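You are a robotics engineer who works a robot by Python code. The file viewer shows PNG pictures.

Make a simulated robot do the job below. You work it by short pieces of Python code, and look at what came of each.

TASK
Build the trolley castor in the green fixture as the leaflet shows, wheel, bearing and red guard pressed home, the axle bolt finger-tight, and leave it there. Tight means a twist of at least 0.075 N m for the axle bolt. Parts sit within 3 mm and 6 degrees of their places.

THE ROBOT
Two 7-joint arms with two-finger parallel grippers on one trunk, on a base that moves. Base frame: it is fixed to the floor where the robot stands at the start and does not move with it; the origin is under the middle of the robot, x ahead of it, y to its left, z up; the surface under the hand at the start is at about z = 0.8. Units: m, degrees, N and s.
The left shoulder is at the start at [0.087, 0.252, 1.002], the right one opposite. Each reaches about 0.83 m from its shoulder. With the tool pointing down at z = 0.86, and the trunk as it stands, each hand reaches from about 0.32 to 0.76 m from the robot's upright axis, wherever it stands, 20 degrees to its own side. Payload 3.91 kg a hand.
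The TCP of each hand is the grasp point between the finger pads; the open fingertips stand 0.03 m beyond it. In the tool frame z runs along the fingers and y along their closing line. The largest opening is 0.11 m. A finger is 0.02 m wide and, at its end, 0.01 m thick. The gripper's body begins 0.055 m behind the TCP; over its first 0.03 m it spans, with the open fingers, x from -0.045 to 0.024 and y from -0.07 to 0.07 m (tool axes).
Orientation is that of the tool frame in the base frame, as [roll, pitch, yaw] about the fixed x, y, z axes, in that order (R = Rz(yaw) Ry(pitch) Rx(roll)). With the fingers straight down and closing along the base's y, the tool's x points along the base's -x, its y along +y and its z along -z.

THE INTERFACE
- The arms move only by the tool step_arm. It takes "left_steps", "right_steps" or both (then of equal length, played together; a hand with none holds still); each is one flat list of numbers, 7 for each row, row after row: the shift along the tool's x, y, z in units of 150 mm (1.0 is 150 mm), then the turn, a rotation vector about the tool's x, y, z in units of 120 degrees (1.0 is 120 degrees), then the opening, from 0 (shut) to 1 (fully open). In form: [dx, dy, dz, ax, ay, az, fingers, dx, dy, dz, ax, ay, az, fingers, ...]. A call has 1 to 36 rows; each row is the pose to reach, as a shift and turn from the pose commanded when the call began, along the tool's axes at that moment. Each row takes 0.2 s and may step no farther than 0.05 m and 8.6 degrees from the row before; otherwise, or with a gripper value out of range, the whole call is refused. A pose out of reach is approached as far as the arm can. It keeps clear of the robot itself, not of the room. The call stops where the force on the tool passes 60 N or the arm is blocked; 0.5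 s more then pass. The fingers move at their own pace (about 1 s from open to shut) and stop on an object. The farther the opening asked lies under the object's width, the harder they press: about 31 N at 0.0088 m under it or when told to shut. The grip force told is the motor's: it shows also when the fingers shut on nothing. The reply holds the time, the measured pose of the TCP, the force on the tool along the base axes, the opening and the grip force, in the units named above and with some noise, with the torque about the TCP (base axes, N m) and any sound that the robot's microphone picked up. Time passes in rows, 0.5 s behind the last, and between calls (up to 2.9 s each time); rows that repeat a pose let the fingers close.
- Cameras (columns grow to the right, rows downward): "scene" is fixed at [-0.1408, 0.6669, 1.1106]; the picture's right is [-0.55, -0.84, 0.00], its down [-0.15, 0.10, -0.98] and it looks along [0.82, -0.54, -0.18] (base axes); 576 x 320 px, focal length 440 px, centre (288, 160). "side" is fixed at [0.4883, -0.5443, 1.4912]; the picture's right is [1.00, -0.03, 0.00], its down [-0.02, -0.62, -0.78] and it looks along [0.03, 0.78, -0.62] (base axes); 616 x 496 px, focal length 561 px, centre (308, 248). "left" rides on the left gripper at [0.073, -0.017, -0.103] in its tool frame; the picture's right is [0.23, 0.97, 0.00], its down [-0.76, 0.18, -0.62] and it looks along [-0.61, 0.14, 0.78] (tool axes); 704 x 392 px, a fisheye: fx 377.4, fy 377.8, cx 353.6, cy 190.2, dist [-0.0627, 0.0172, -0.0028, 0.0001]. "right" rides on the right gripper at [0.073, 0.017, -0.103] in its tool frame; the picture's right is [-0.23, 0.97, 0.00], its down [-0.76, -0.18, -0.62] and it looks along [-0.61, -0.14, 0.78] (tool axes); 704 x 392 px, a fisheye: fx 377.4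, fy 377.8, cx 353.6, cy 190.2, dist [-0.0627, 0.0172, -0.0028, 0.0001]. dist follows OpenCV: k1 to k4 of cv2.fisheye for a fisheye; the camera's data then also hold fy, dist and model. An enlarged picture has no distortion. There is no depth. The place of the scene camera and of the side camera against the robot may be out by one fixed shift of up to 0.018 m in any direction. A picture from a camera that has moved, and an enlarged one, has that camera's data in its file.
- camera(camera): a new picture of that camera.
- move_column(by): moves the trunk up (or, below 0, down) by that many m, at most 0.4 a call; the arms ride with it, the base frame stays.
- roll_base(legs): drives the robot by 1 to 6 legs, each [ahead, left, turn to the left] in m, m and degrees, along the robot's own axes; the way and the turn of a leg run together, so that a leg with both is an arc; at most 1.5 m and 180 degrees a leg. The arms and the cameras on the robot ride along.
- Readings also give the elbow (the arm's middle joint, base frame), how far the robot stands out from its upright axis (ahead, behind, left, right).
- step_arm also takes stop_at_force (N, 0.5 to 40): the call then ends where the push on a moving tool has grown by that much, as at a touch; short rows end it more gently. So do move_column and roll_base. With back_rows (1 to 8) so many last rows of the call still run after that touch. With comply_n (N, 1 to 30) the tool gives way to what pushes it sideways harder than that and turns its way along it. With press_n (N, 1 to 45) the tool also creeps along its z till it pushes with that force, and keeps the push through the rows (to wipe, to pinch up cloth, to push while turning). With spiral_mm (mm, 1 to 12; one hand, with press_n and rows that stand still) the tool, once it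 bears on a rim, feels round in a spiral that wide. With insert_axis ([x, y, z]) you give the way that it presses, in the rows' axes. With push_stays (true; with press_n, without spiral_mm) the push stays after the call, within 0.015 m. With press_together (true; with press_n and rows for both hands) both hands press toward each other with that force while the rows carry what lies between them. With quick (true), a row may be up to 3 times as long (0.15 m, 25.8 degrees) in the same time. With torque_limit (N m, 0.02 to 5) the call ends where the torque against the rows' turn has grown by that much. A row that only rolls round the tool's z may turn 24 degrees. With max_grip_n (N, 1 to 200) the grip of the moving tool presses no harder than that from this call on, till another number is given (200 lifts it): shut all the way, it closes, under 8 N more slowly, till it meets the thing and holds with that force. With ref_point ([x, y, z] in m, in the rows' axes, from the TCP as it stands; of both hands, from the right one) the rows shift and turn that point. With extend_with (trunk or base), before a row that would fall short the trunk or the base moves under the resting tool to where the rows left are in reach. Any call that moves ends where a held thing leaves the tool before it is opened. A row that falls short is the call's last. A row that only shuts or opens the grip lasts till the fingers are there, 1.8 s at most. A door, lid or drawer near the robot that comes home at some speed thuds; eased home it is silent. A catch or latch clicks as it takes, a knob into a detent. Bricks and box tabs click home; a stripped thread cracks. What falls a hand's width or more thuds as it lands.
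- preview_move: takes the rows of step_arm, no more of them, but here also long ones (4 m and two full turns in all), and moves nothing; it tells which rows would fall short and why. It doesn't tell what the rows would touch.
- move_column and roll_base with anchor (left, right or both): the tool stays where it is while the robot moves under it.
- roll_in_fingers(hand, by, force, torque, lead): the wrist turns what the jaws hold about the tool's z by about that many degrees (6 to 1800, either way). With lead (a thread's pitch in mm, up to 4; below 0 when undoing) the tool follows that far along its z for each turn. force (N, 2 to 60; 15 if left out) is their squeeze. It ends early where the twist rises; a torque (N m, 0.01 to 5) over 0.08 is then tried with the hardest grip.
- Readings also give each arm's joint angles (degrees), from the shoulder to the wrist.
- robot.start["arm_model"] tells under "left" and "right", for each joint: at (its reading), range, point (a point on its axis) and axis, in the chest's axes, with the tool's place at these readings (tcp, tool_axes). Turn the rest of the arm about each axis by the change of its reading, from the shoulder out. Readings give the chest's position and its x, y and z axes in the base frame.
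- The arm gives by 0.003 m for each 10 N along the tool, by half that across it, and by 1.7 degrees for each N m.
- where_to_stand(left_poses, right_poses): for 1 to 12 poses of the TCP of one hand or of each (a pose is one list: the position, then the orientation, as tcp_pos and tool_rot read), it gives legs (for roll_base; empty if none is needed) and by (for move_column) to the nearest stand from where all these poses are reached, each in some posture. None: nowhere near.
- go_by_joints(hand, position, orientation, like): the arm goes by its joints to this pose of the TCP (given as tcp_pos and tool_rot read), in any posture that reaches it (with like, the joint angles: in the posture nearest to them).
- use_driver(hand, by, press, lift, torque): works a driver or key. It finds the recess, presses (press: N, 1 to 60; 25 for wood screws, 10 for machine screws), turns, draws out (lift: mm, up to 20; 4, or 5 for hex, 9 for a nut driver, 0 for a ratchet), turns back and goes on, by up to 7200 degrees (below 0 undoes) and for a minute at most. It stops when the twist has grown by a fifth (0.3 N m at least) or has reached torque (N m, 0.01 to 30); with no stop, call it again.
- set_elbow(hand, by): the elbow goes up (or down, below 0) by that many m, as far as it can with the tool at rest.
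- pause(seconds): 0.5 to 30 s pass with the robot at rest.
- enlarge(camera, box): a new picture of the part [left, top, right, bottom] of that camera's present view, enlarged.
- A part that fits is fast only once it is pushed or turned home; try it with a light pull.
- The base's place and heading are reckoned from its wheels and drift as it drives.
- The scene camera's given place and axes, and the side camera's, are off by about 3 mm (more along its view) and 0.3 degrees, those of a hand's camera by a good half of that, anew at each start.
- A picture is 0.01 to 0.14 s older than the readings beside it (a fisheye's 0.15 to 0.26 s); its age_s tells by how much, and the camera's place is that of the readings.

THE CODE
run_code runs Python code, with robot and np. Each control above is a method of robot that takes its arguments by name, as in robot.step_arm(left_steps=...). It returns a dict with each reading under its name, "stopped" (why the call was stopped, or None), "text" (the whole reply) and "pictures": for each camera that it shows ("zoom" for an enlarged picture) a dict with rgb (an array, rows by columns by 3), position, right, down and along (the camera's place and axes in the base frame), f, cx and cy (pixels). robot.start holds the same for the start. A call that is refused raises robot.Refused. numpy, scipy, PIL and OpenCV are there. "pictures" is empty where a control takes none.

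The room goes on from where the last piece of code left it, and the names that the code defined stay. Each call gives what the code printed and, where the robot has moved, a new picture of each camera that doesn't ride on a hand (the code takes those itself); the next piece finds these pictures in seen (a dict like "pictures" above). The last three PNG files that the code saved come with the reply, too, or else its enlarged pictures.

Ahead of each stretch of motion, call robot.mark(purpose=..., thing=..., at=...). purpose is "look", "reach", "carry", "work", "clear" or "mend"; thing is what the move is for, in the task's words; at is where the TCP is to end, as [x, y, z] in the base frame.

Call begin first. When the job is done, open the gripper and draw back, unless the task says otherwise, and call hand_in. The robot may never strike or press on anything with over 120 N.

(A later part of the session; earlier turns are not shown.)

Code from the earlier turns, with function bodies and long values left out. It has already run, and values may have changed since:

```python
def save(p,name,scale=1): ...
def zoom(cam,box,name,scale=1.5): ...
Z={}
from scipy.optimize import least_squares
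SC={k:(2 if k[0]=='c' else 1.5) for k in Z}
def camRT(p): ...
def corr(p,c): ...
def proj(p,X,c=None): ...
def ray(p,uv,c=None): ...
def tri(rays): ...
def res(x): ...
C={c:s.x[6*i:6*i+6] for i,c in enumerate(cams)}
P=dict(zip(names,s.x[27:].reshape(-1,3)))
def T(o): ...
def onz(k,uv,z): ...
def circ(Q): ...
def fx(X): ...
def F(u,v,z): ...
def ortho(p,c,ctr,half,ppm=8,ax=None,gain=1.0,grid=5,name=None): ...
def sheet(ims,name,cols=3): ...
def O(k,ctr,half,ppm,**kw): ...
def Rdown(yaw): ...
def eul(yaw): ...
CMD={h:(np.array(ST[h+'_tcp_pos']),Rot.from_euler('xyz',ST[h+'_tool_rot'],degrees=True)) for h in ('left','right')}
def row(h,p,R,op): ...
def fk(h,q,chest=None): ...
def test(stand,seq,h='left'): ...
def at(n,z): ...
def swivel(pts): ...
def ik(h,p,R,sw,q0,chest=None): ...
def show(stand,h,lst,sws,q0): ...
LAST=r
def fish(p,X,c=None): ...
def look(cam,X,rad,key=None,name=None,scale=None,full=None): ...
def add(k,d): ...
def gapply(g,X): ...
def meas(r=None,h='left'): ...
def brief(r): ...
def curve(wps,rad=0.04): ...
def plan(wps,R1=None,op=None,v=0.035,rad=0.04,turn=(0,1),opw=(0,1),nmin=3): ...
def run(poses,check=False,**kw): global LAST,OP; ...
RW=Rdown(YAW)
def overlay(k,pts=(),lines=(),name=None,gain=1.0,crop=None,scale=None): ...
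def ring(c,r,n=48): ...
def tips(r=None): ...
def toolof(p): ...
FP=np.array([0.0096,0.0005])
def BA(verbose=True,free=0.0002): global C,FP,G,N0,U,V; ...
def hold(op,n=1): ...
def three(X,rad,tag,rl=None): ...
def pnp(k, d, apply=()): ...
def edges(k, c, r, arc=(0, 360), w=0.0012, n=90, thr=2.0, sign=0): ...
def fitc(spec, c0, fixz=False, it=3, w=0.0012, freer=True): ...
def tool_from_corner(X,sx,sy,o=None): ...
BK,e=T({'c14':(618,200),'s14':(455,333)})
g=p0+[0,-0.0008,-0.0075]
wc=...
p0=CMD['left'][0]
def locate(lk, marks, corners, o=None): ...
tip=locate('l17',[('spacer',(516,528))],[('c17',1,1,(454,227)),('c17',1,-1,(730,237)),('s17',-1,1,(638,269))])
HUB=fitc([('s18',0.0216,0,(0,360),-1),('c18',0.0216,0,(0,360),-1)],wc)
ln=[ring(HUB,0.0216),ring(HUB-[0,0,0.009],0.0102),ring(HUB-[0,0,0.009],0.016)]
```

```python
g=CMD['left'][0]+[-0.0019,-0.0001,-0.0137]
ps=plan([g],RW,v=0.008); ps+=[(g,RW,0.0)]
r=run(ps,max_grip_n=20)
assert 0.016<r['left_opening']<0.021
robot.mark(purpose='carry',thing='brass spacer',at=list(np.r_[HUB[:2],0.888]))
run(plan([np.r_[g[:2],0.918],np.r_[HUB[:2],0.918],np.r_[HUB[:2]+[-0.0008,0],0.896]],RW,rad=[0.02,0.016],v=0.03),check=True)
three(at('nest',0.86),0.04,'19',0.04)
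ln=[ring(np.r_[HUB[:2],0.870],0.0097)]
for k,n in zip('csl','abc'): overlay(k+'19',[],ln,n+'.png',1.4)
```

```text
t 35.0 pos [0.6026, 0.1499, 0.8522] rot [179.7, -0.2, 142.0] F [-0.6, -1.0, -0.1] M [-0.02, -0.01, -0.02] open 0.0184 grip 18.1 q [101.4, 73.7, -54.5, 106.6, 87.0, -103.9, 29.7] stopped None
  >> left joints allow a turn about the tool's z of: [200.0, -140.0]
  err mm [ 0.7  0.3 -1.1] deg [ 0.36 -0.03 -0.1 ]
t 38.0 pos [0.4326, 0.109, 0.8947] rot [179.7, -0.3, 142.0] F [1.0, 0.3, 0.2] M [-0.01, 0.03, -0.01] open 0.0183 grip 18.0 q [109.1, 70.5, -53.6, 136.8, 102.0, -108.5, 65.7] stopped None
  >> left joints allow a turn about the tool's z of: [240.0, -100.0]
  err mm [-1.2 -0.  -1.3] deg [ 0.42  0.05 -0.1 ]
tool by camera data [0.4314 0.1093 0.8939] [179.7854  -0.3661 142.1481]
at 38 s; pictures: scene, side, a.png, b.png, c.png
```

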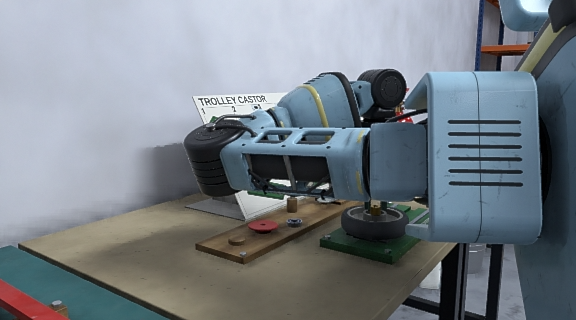

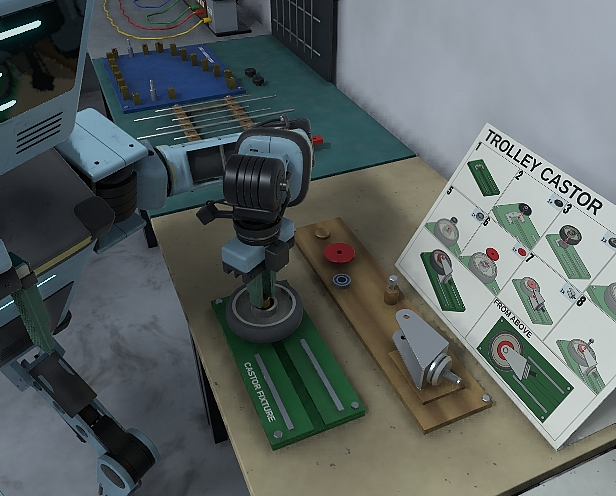

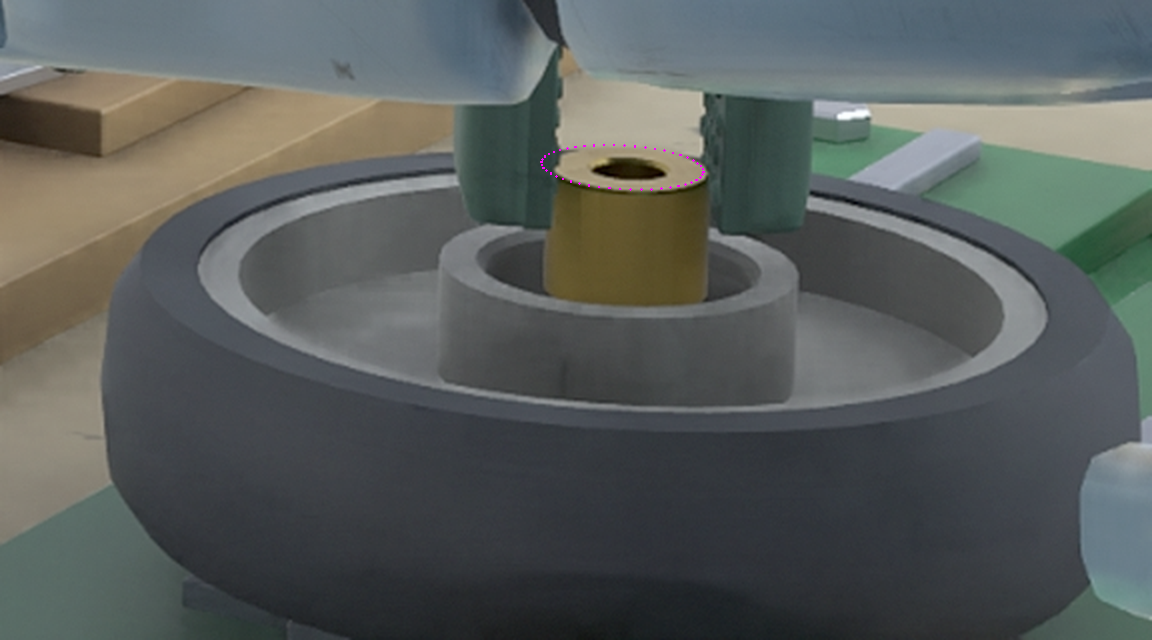

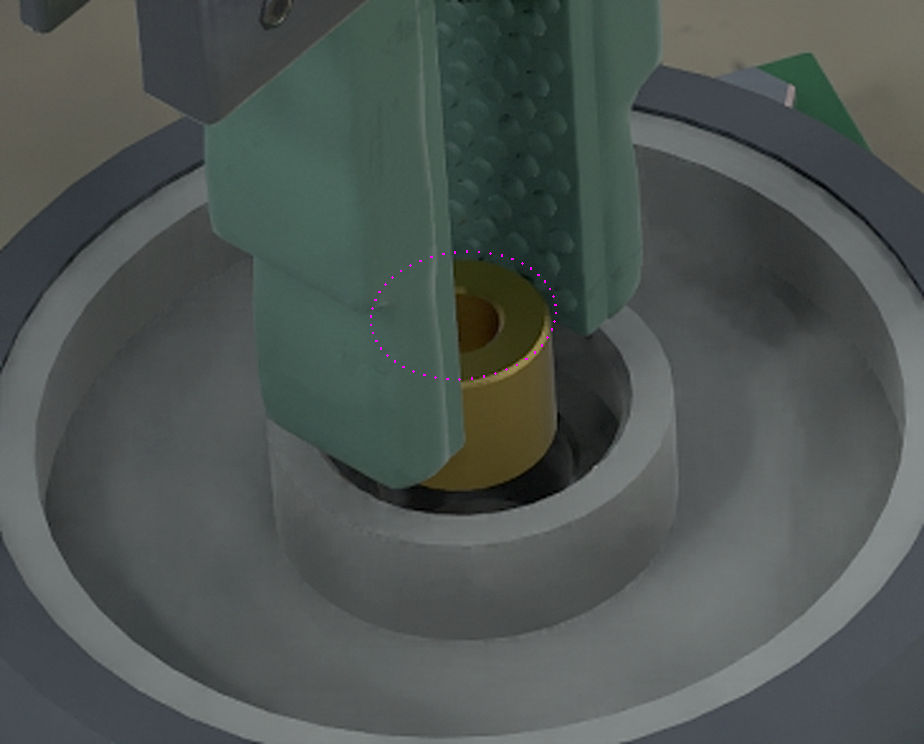

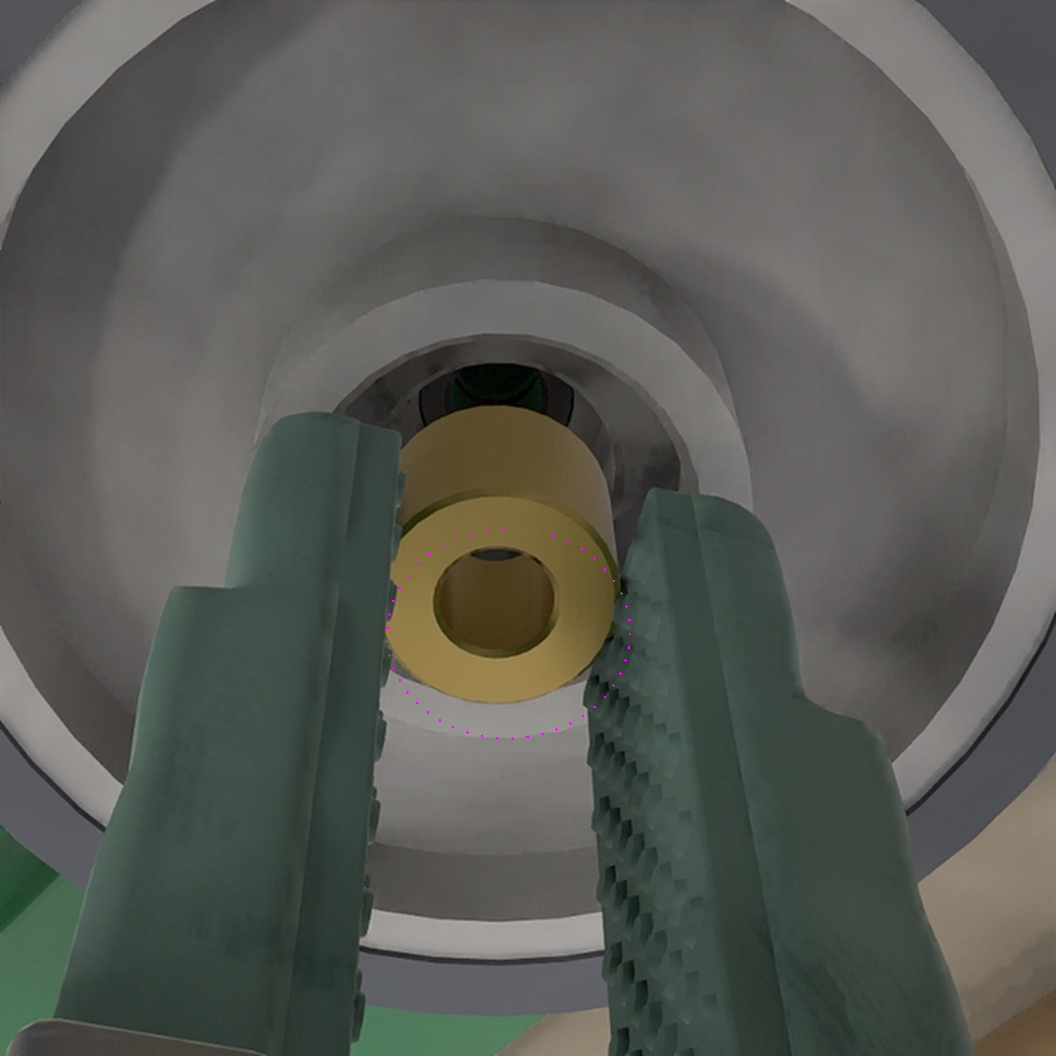

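```python
X,e=T({'c19':(629,168),'s19':(461,320)}); print((X-HUB)*1000,e)
p0=CMD['left'][0].copy(); d=np.array([0.0003,0.0006,0]); g=p0+d+[0,0,-0.0073]
r=run(plan([p0+d+[0,0,-0.003],g],RW,v=0.003,rad=0.002))
if r['left_wrist_force'][2]<3:
    robot.mark(purpose='clear',thing='brass spacer',at=list(g))
    r=run([(g,RW,0.026)])
three(at('nest',0.855),0.04,'20',0.035)
for k,n in zip('csl','abc'): overlay(k+'20',[],[ring(HUB-[0,0,0.009],0.0097)] if k=='s' else [],n+'.png',1.4)
```

```text
[-0.2899 -0.7349 12.3047] [np.float64(0.09), np.float64(0.09)]
t 39.2 pos [0.4334, 0.1103, 0.8884] rot [179.8, -0.2, 142.0] F [-0.1, -0.3, 0.1] M [-0.03, -0.01, 0.01] open 0.0183 grip 18.4 q [108.0, 71.1, -54.0, 137.0, 100.7, -107.6, 65.1] stopped None
  >> left joints allow a turn about the tool's z of: [230.0, -100.0]
  err mm [-0.7  0.7 -0.3] deg [ 0.28  0.03 -0.1 ]
t 39.7 pos [0.4334, 0.1103, 0.8885] rot [179.8, -0.2, 142.0] F [-0.2, 0.4, 0.0] M [-0.02, -0.01, 0.0] open 0.0263 grip 0.0 q [108.0, 71.1, -53.9, 137.1, 100.7, -107.6, 65.1] stopped None
  >> left joints allow a turn about the tool's z of: [230.0, -100.0]
  err mm [-0.7  0.7 -0.2] deg [ 0.28  0.03 -0.1 ]
tool by camera data [0.4335 0.1109 0.8875] [179.8582  -0.2446 142.2433]
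at 40 s; pictures: scene, side, a.png, b.png, c.png
```

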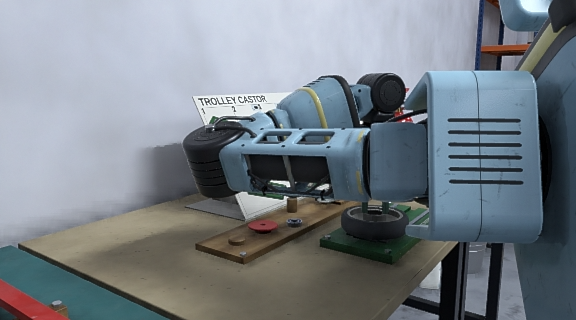

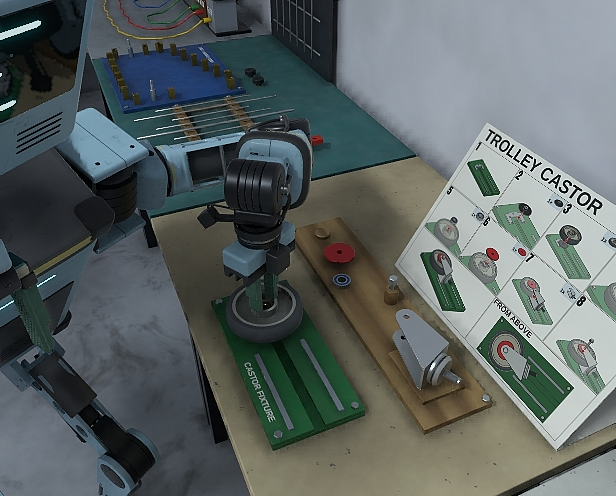

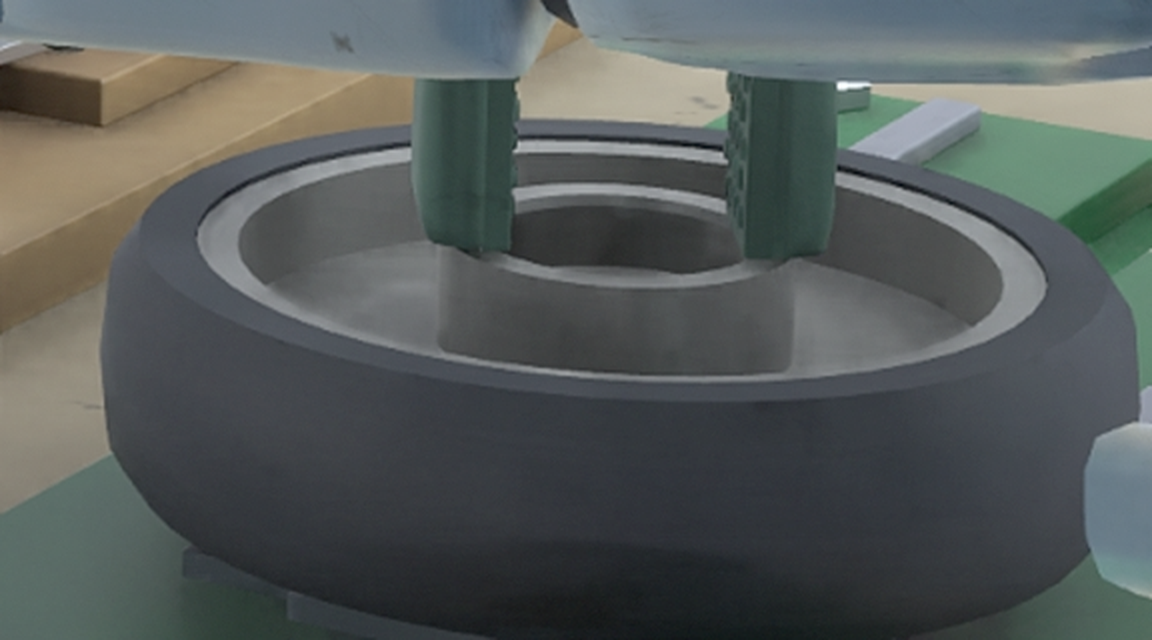

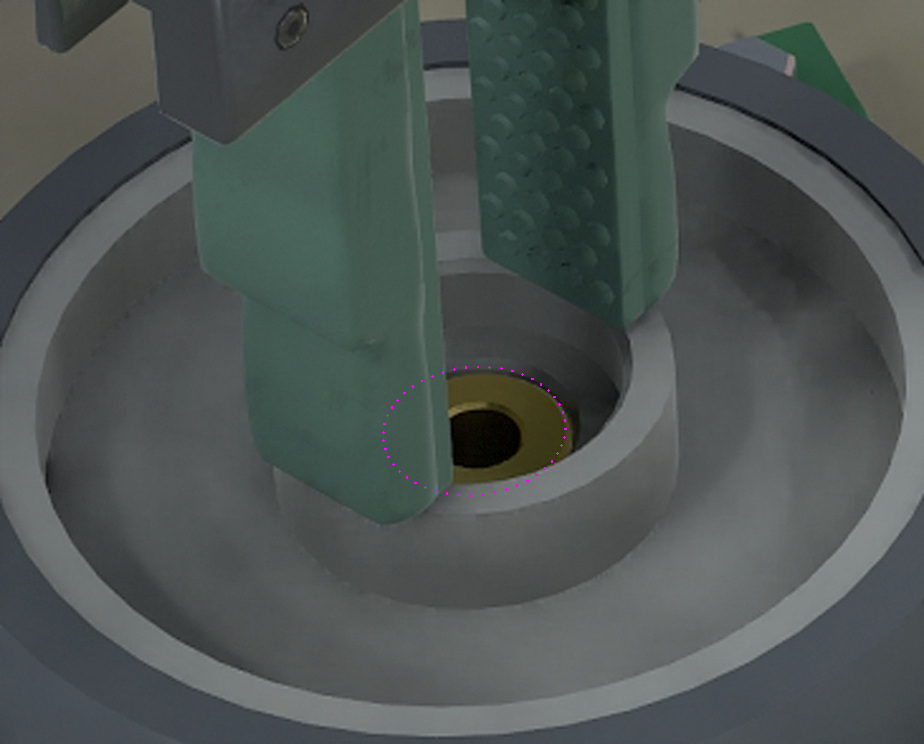

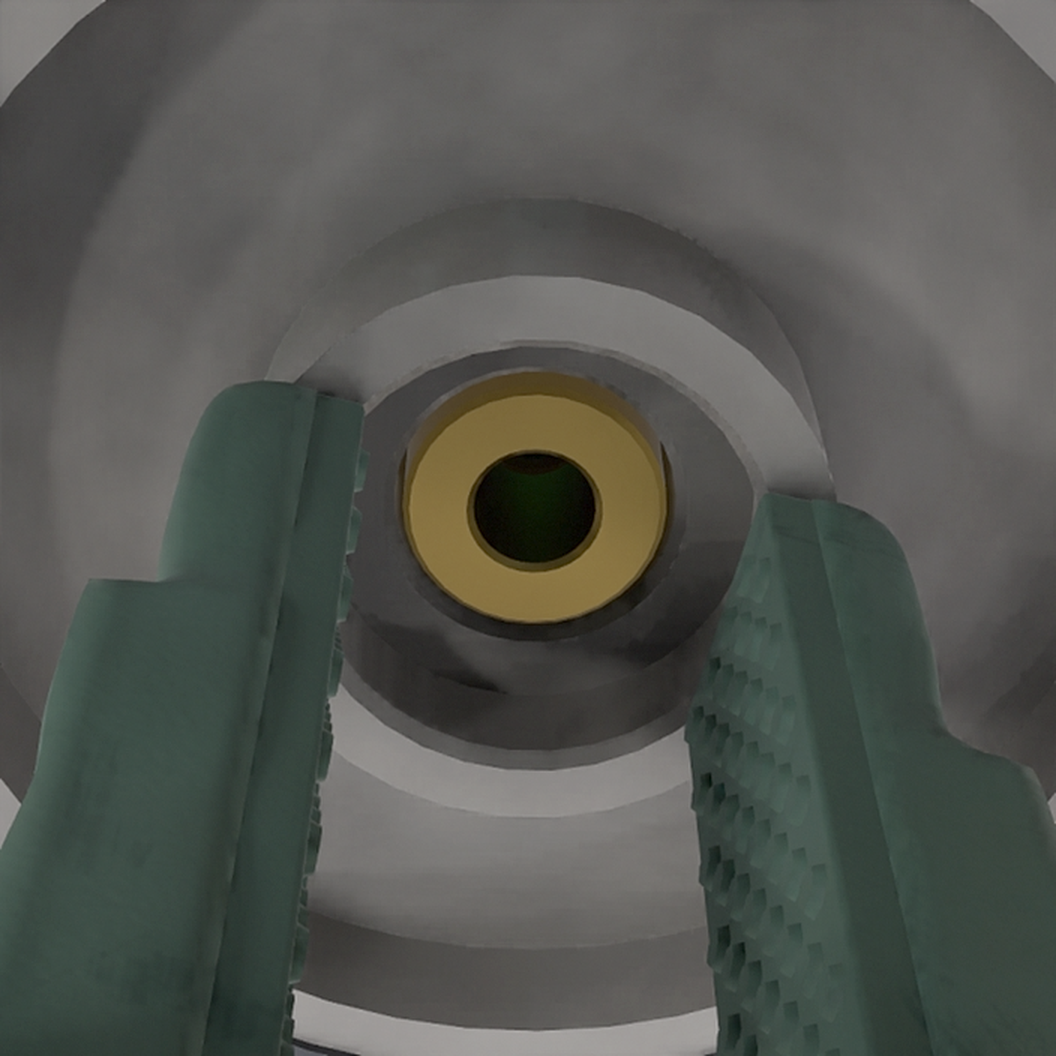

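```python
p0=CMD['left'][0].copy()
robot.mark(purpose='reach',thing='bearing',at=list(at('bear',0.847)))
off=np.array([-0.0015,0,0])
run(plan([np.r_[p0[:2],0.908],at('bear',0.908)+off,at('bear',0.860)+off],RW,0.046,rad=[0.015,0.03],v=0.03,opw=(0.1,0.7)),check=True)
three(at('bear',0.825),0.04,'21',0.045)
ln=[ring(P['bear'],0.016)]
for k,n in zip('csl','abc'): overlay(k+'21',[],ln,n+'.png',1.4)
look('scene',at('nest',0.85),0.04,'c22'); look('side',at('nest',0.85),0.04,'s22')
HUB=fitc([('s22',0.0216,0,(0,360),-1),('c22',0.0216,0,(0,360),-1)],HUB)
sp=fitc([('s22',0.0097,0,(0,180),0)],HUB-[0,0,0.009],fixz=True)
```

```text
t 42.3 pos [0.5648, 0.2019, 0.8606] rot [179.9, 0.2, 142.1] F [0.3, -0.1, -0.3] M [0.04, -0.02, -0.04] open 0.0463 grip 0.0 q [98.4, 86.7, -53.5, 116.6, 92.9, -99.1, 28.8] stopped None
  >> left joints allow a turn about the tool's z of: [200.0, -140.0]
  err mm [-1.   0.6  0.6] deg [-0.04 -0.22  0.  ]
tool by camera data [0.5657 0.2015 0.8599] [179.9181   0.043  142.0261]
circle [0.4346 0.1091 0.8576] fx [ 0.1 -1.6 38.5] radii [np.float64(21.56)] n [90, 90] mad mm 0.037
circle [0.4352 0.1086 0.8486] fx [ 0.4 -2.2 29.5] radii [np.float64(9.74)] n [88] mad mm 0.071
at 42 s; pictures: scene, side, a.png, b.png, c.png
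```

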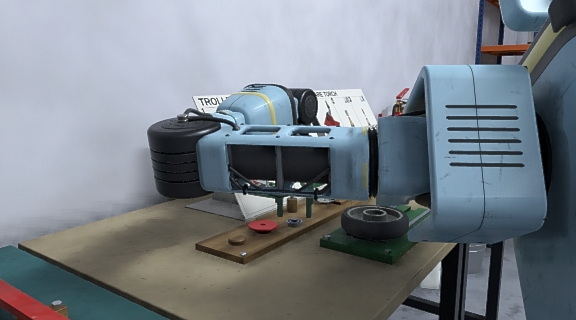

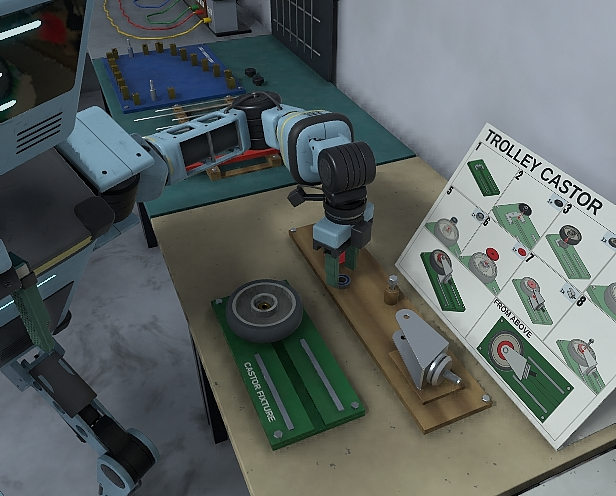

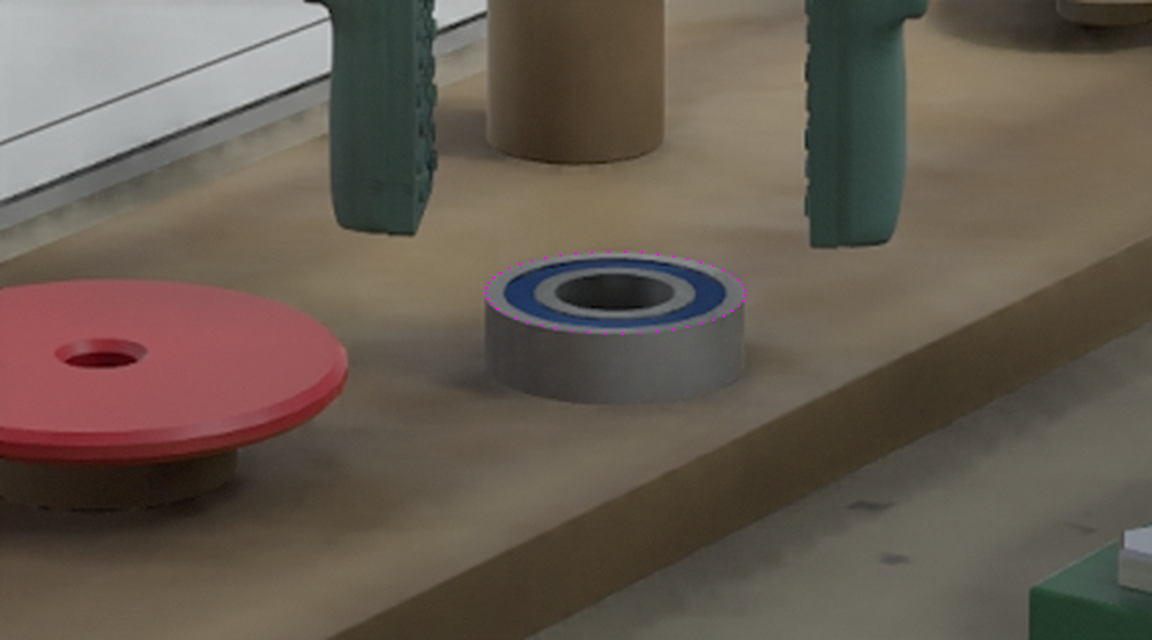

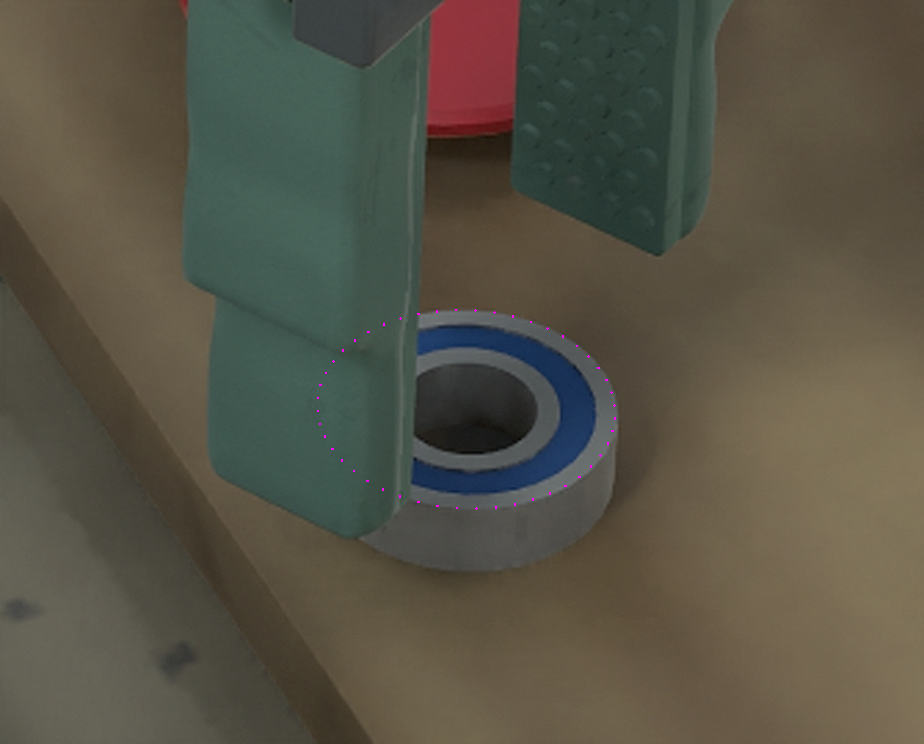

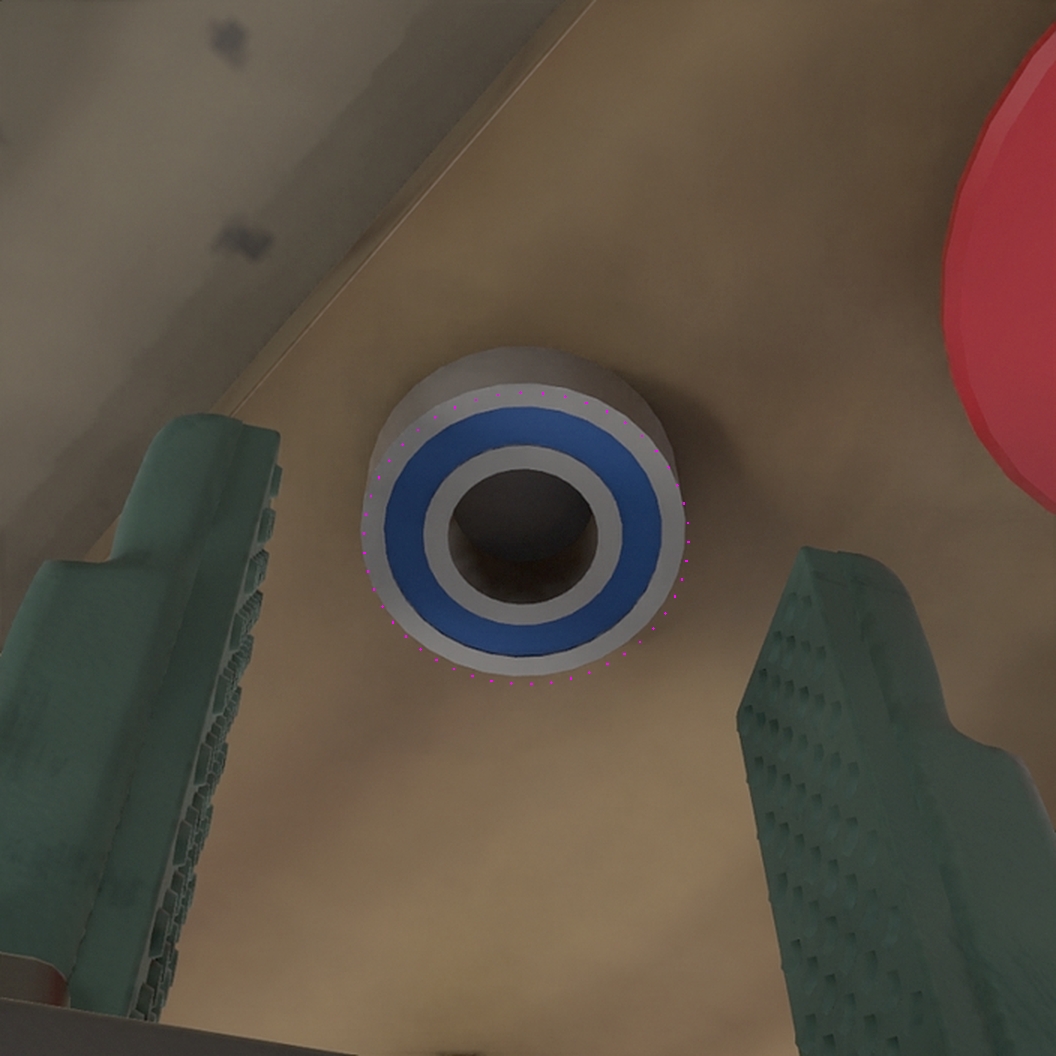

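```python
tip=locate('l21',[],[('c21',1,1,(414,236)),('c21',1,-1,(811,248)),('s21',-1,1,(659,256)),('s21',1,1,(512,188))])
d=P['bear']-tip; print(d*1000); assert np.abs(d[:2]).max()<0.004
g=CMD['left'][0]+d+[0,0,-0.0040]
ps=plan([g],RW,v=0.008); ps+=[(g,RW,0.0)]
r=run(ps,max_grip_n=25)
assert 0.028<r['left_opening']<0.034
robot.mark(purpose='carry',thing='bearing',at=list(np.r_[HUB[:2],0.888]))
run(plan([np.r_[g[:2],0.913],np.r_[0.4341,0.1096,0.913],np.r_[0.4341,0.1096,0.897]],RW,rad=[0.025,0.014],v=0.03),check=True)
three(at('nest',0.86),0.04,'23',0.04)
ln=[ring(np.r_[HUB[:2],0.871],0.016)]
for k,n in zip('csl','abc'): overlay(k+'23',[],ln,n+'.png',1.4)
bc=fitc([('s23',0.0135,0,(-90,100),0),('c23',0.0135,0,(0,360),0)],np.r_[HUB[:2],0.8706]); print((bc-HUB)*1000)
```

```text
true tcp [0.5663 0.2014 0.8602] tip [0.5664 0.2014 0.8302] cmd [0.5658 0.2013 0.86  ] res [ 0.4  0.1  0.3  0.5  0.5 -0.1 -0.2 -0.4]
[ 0.9028 -0.102  -9.655 ]
t 44.0 pos [0.5671, 0.2019, 0.8464] rot [179.9, 0.2, 142.1] F [0.4, -0.2, -0.2] M [0.0, 0.0, -0.02] open 0.031 grip 23.0 q [96.8, 87.0, -54.4, 116.6, 91.7, -96.6, 28.4] stopped None
  >> left joints allow a turn about the tool's z of: [200.0, -140.0]
  err mm [0.4 0.7 0.1] deg [-0.04 -0.22  0.  ]
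t 46.8 pos [0.435, 0.1108, 0.8951] rot [179.9, -0.2, 142.1] F [-0.1, 0.4, -0.7] M [0.02, 0.02, 0.03] open 0.0309 grip 22.6 q [108.3, 70.6, -52.0, 136.5, 102.3, -109.1, 65.3] stopped None
  >> left joints allow a turn about the tool's z of: [230.0, -100.0]
  err mm [ 0.9  1.2 -1.9] deg [ 0.2  0.1 -0. ]
tool by camera data [0.4345 0.1106 0.8962] [179.9914  -0.2585 142.0526]
circle [0.4347 0.1099 0.8709] fx [ 0.4 -0.9 51.8] radii [np.float64(13.74)] n [90, 41] mad mm 0.063
[ 0.0634  0.7825 13.3494]
at 47 s; pictures: scene, side, a.png, b.png, c.png
```

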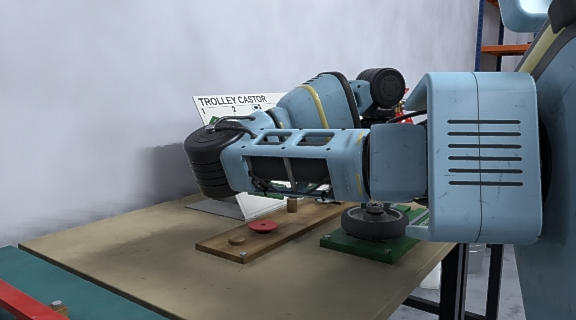

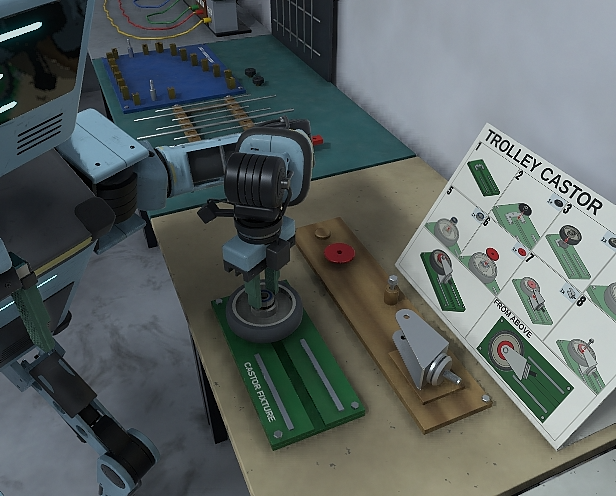

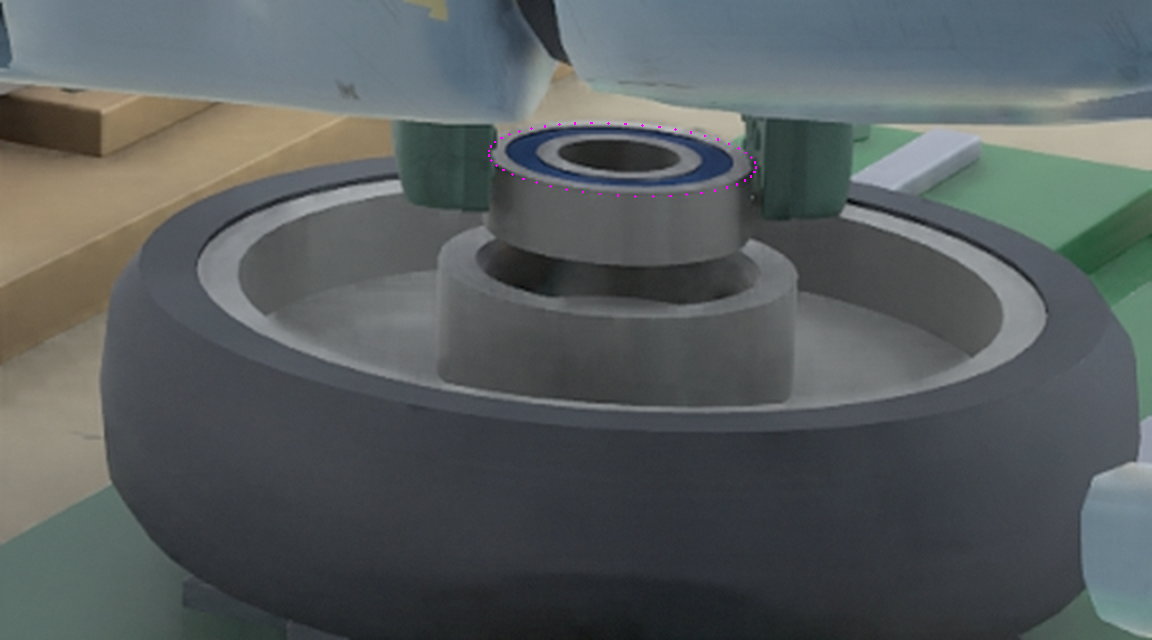

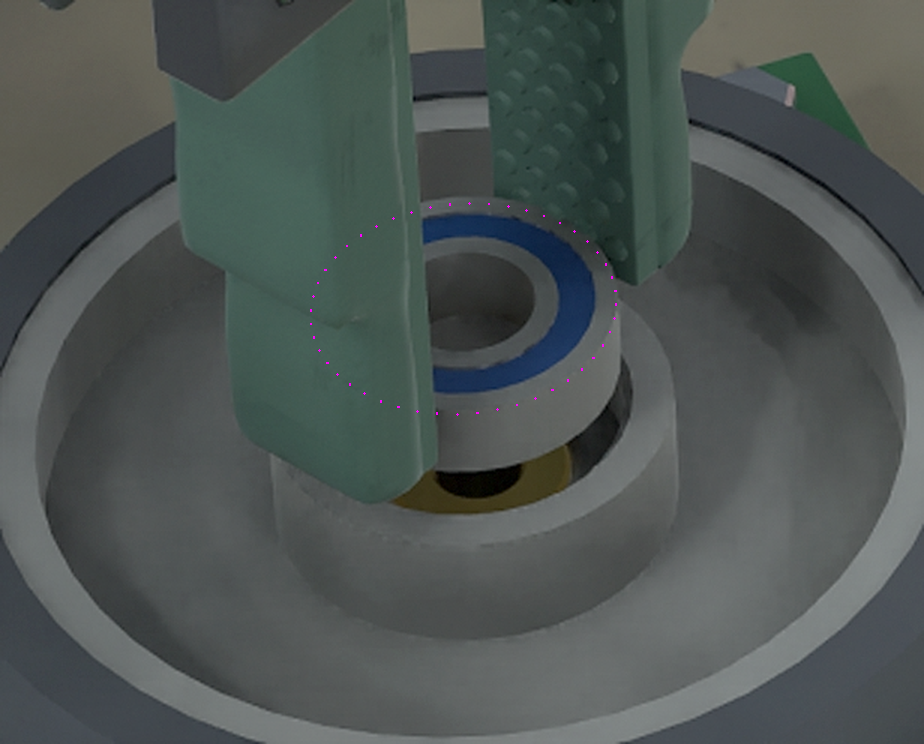

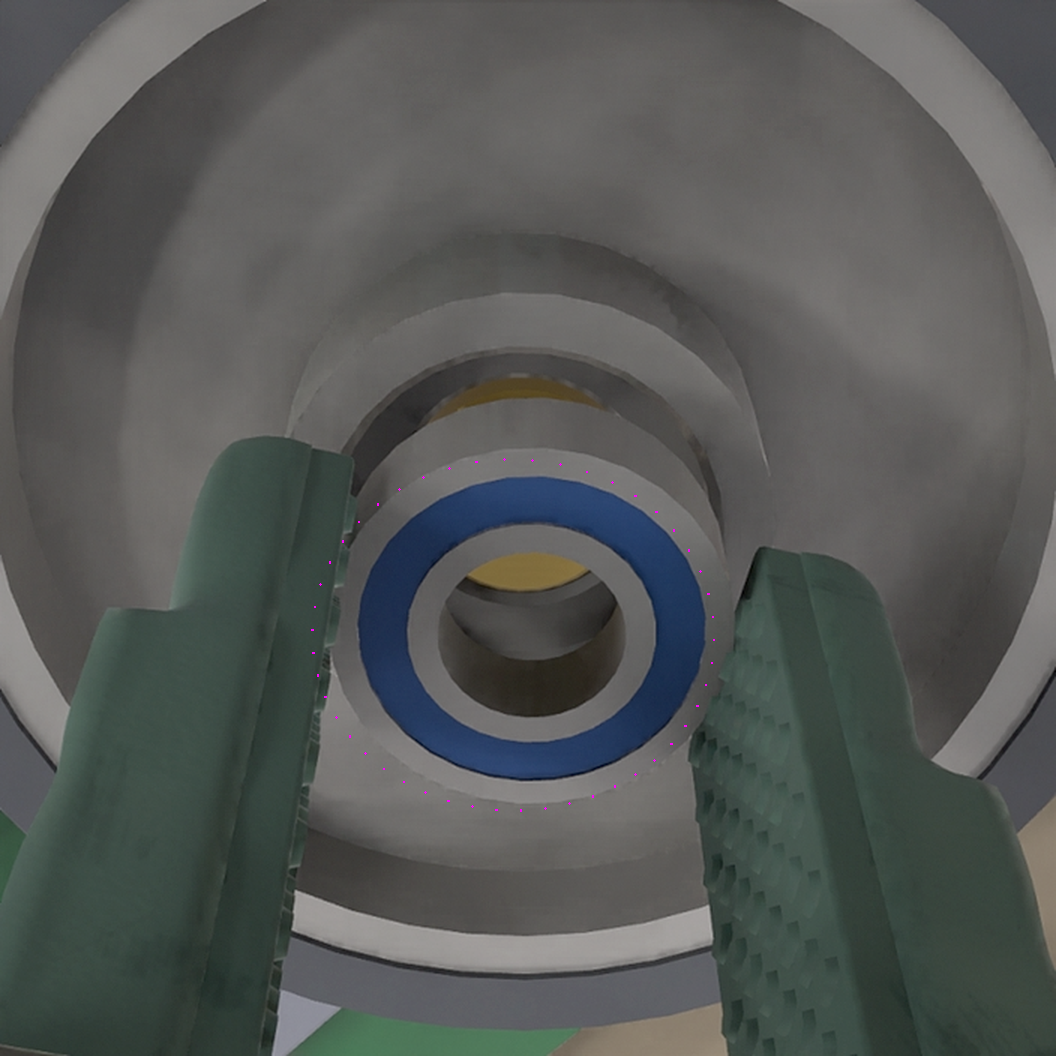

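```python
p0=CMD['left'][0].copy(); d=np.array([0.0,-0.0007,0]); g=p0+d+[0,0,-0.0089]
r=run(plan([p0+d+[0,0,-0.003],g],RW,v=0.003,rad=0.002))
if r['left_wrist_force'][2]<4:
    r=run([(g,RW,0.038)])
three(at('nest',0.855),0.04,'24',0.035)
for k,n in zip('csl','abc'): overlay(k+'24',[],[],n+'.png',1.4)
```

```text
t 48.0 pos [0.4336, 0.1098, 0.8887] rot [179.9, -0.2, 142.1] F [0.9, 0.2, 0.7] M [-0.04, -0.03, 0.02] open 0.0309 grip 22.8 q [107.0, 70.9, -52.5, 137.1, 100.9, -108.0, 65.1] stopped None
  >> left joints allow a turn about the tool's z of: [230.0, -100.0]
  err mm [-0.5  0.9  0.6] deg [ 0.2  0.1 -0. ]
t 48.5 pos [0.4336, 0.1098, 0.8887] rot [179.9, -0.2, 142.1] F [-0.4, 0.2, 0.0] M [-0.01, 0.04, -0.01] open 0.0381 grip 0.0 q [107.0, 70.9, -52.5, 137.1, 100.9, -108.0, 65.1] stopped None
  >> left joints allow a turn about the tool's z of: [230.0, -100.0]
  err mm [-0.5  0.9  0.6] deg [ 0.2  0.1 -0. ]
tool by camera data [0.4336 0.1094 0.8882] [179.9205  -0.2887 142.0382]
at 49 s; pictures: scene, side, a.png, b.png, c.png
```

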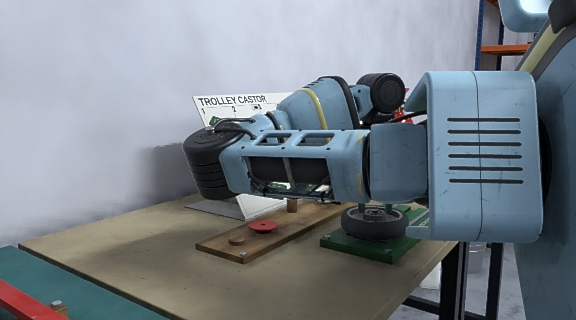

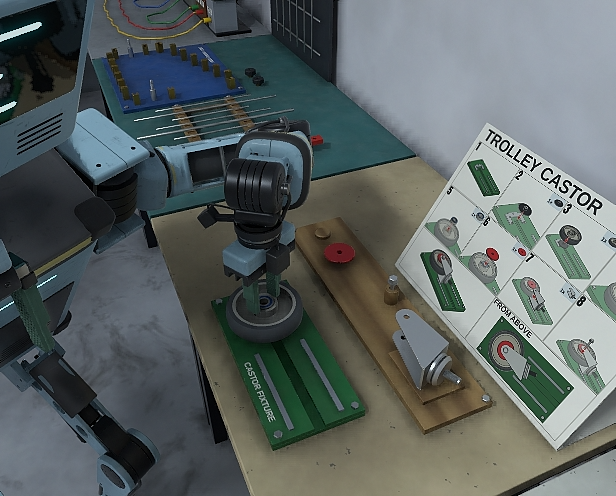

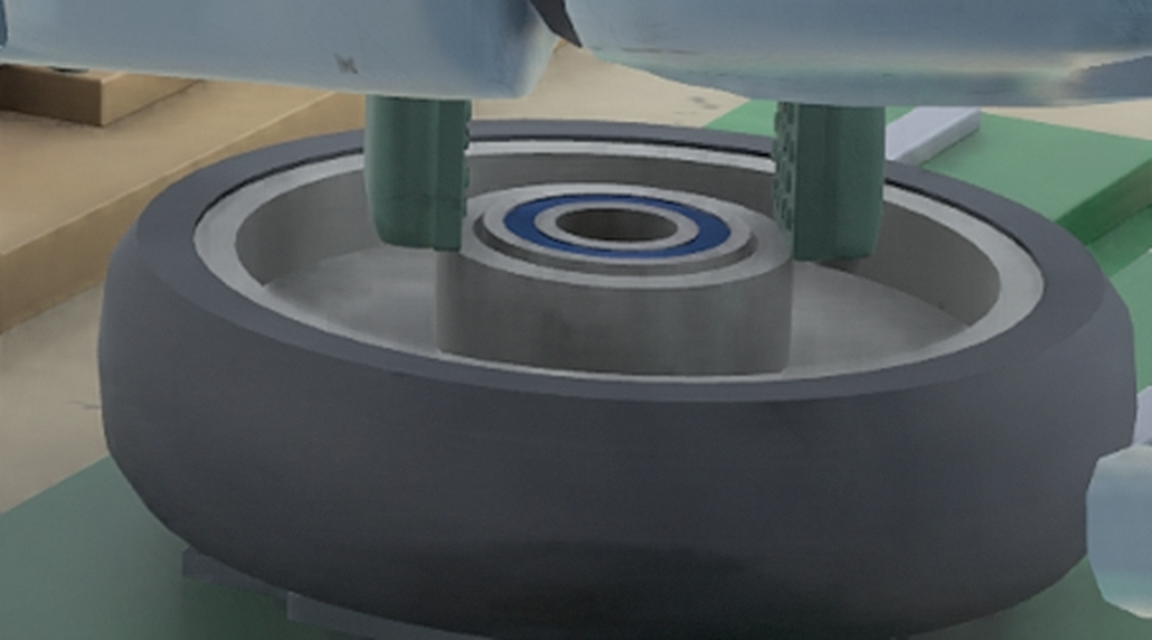

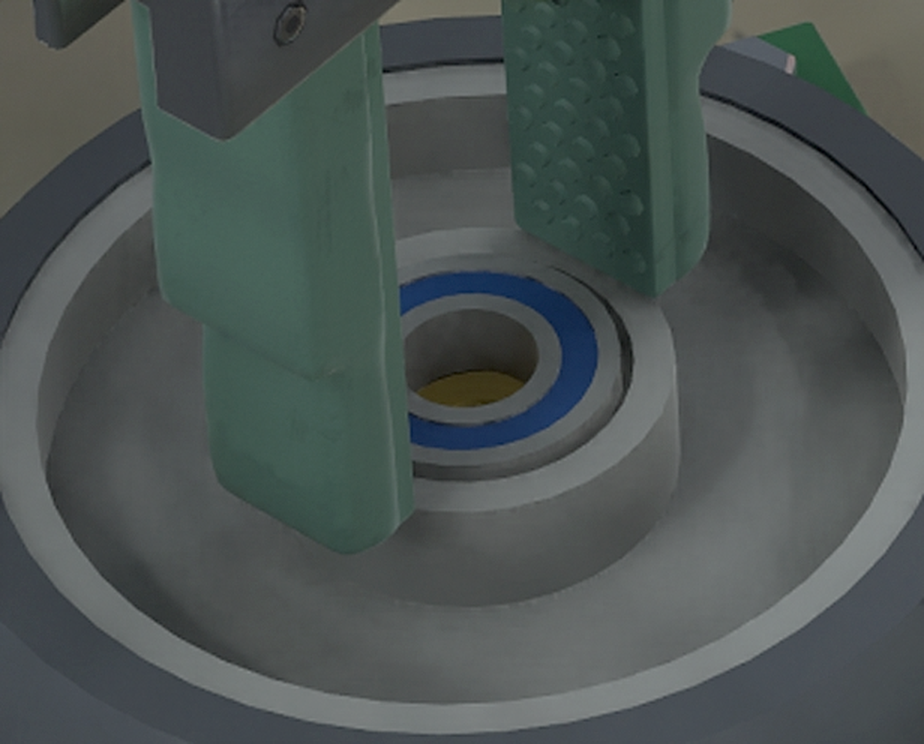

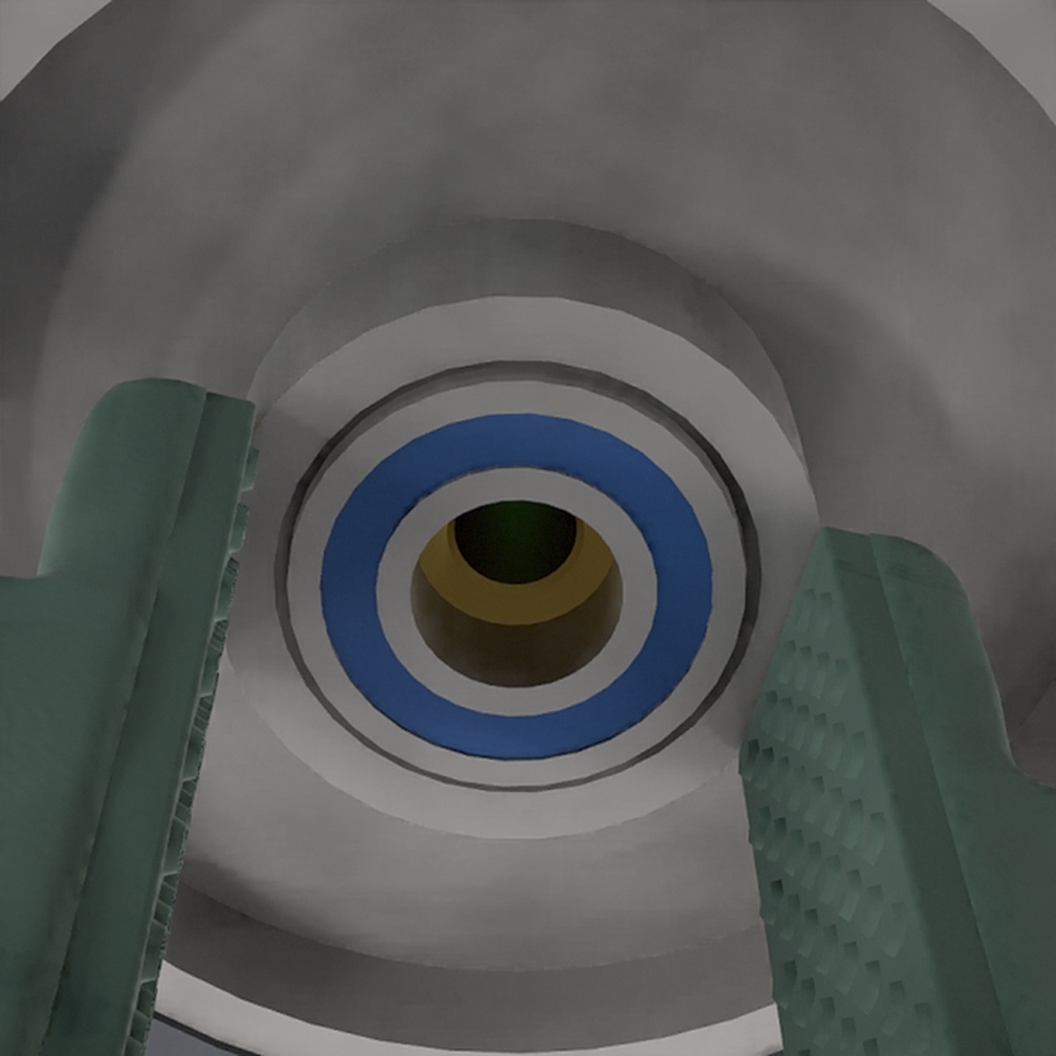

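```python
bc=fitc([('s24',0.0137,0,(-90,100),0),('c24',0.0137,0,(0,360),0)],HUB+[0,0.0003,0.0007]); print((bc-HUB)*1000)
p0=CMD['left'][0].copy()
robot.mark(purpose='work',thing='bearing',at=list(p0-[0,0,0.0005]))
up=lambda z:p0+[0,0.0002,z]
r=run([(up(0.003),RW,0.038),(up(0.0045),RW,0.025),(up(0.004),RW,0.006),(up(0.002),RW,0.006)])
r=run(hold(0.006,9),press_n=38)
three(at('nest',0.855),0.04,'25',0.035)
for k,n in zip('csl','abc'): overlay(k+'25',[],[],n+'.png',1.4)
bc=fitc([('s25',0.0137,0,(-70,10),0),('c25',0.0137,0,(90,190),0)],HUB+[0,0.0003,0.0],freer=False); print((bc-HUB)*1000)
```

```text
circle [0.4346 0.11   0.8582] fx [ 0.3 -0.7 39. ] radii [np.float64(13.59)] n [90, 40] mad mm 0.078
[-0.0669  0.9094  0.5851]
t 50.2 pos [0.4344, 0.1085, 0.8892] rot [179.9, -0.2, 142.1] F [-0.2, -0.7, 0.0] M [-0.01, -0.01, 0.0] open 0.006 grip 0.0 q [107.2, 70.7, -52.3, 136.8, 101.1, -108.3, 65.1] stopped None
  >> left joints allow a turn about the tool's z of: [230.0, -100.0]
  err mm [ 0.3 -0.6 -0.9] deg [ 0.2  0.1 -0. ]
t 52.2 pos [0.4338, 0.1091, 0.8866] rot [179.9, 0.3, 142.2] F [2.8, 0.6, 36.8] M [0.19, 0.07, -0.03] open 0.006 grip 0.0 q [106.5, 71.0, -52.1, 137.0, 100.2, -107.8, 64.8] stopped None
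  >> left joints allow a turn about the tool's z of: [230.0, -100.0] | heard: snap
  err mm [-0.3  0.  -3.5] deg [-0.11 -0.3   0.1 ]
tool by camera data [0.4337 0.1092 0.8883] [179.9297   0.2537 142.1538]
circle [0.4347 0.1094 0.8575] fx [ 0.2 -1.3 38.4] radii [np.float64(13.7)] n [89, 90] mad mm 0.035
[ 0.0211  0.3096 -0.044 ]
at 52 s; pictures: scene, side, a.png, b.png, c.png
```

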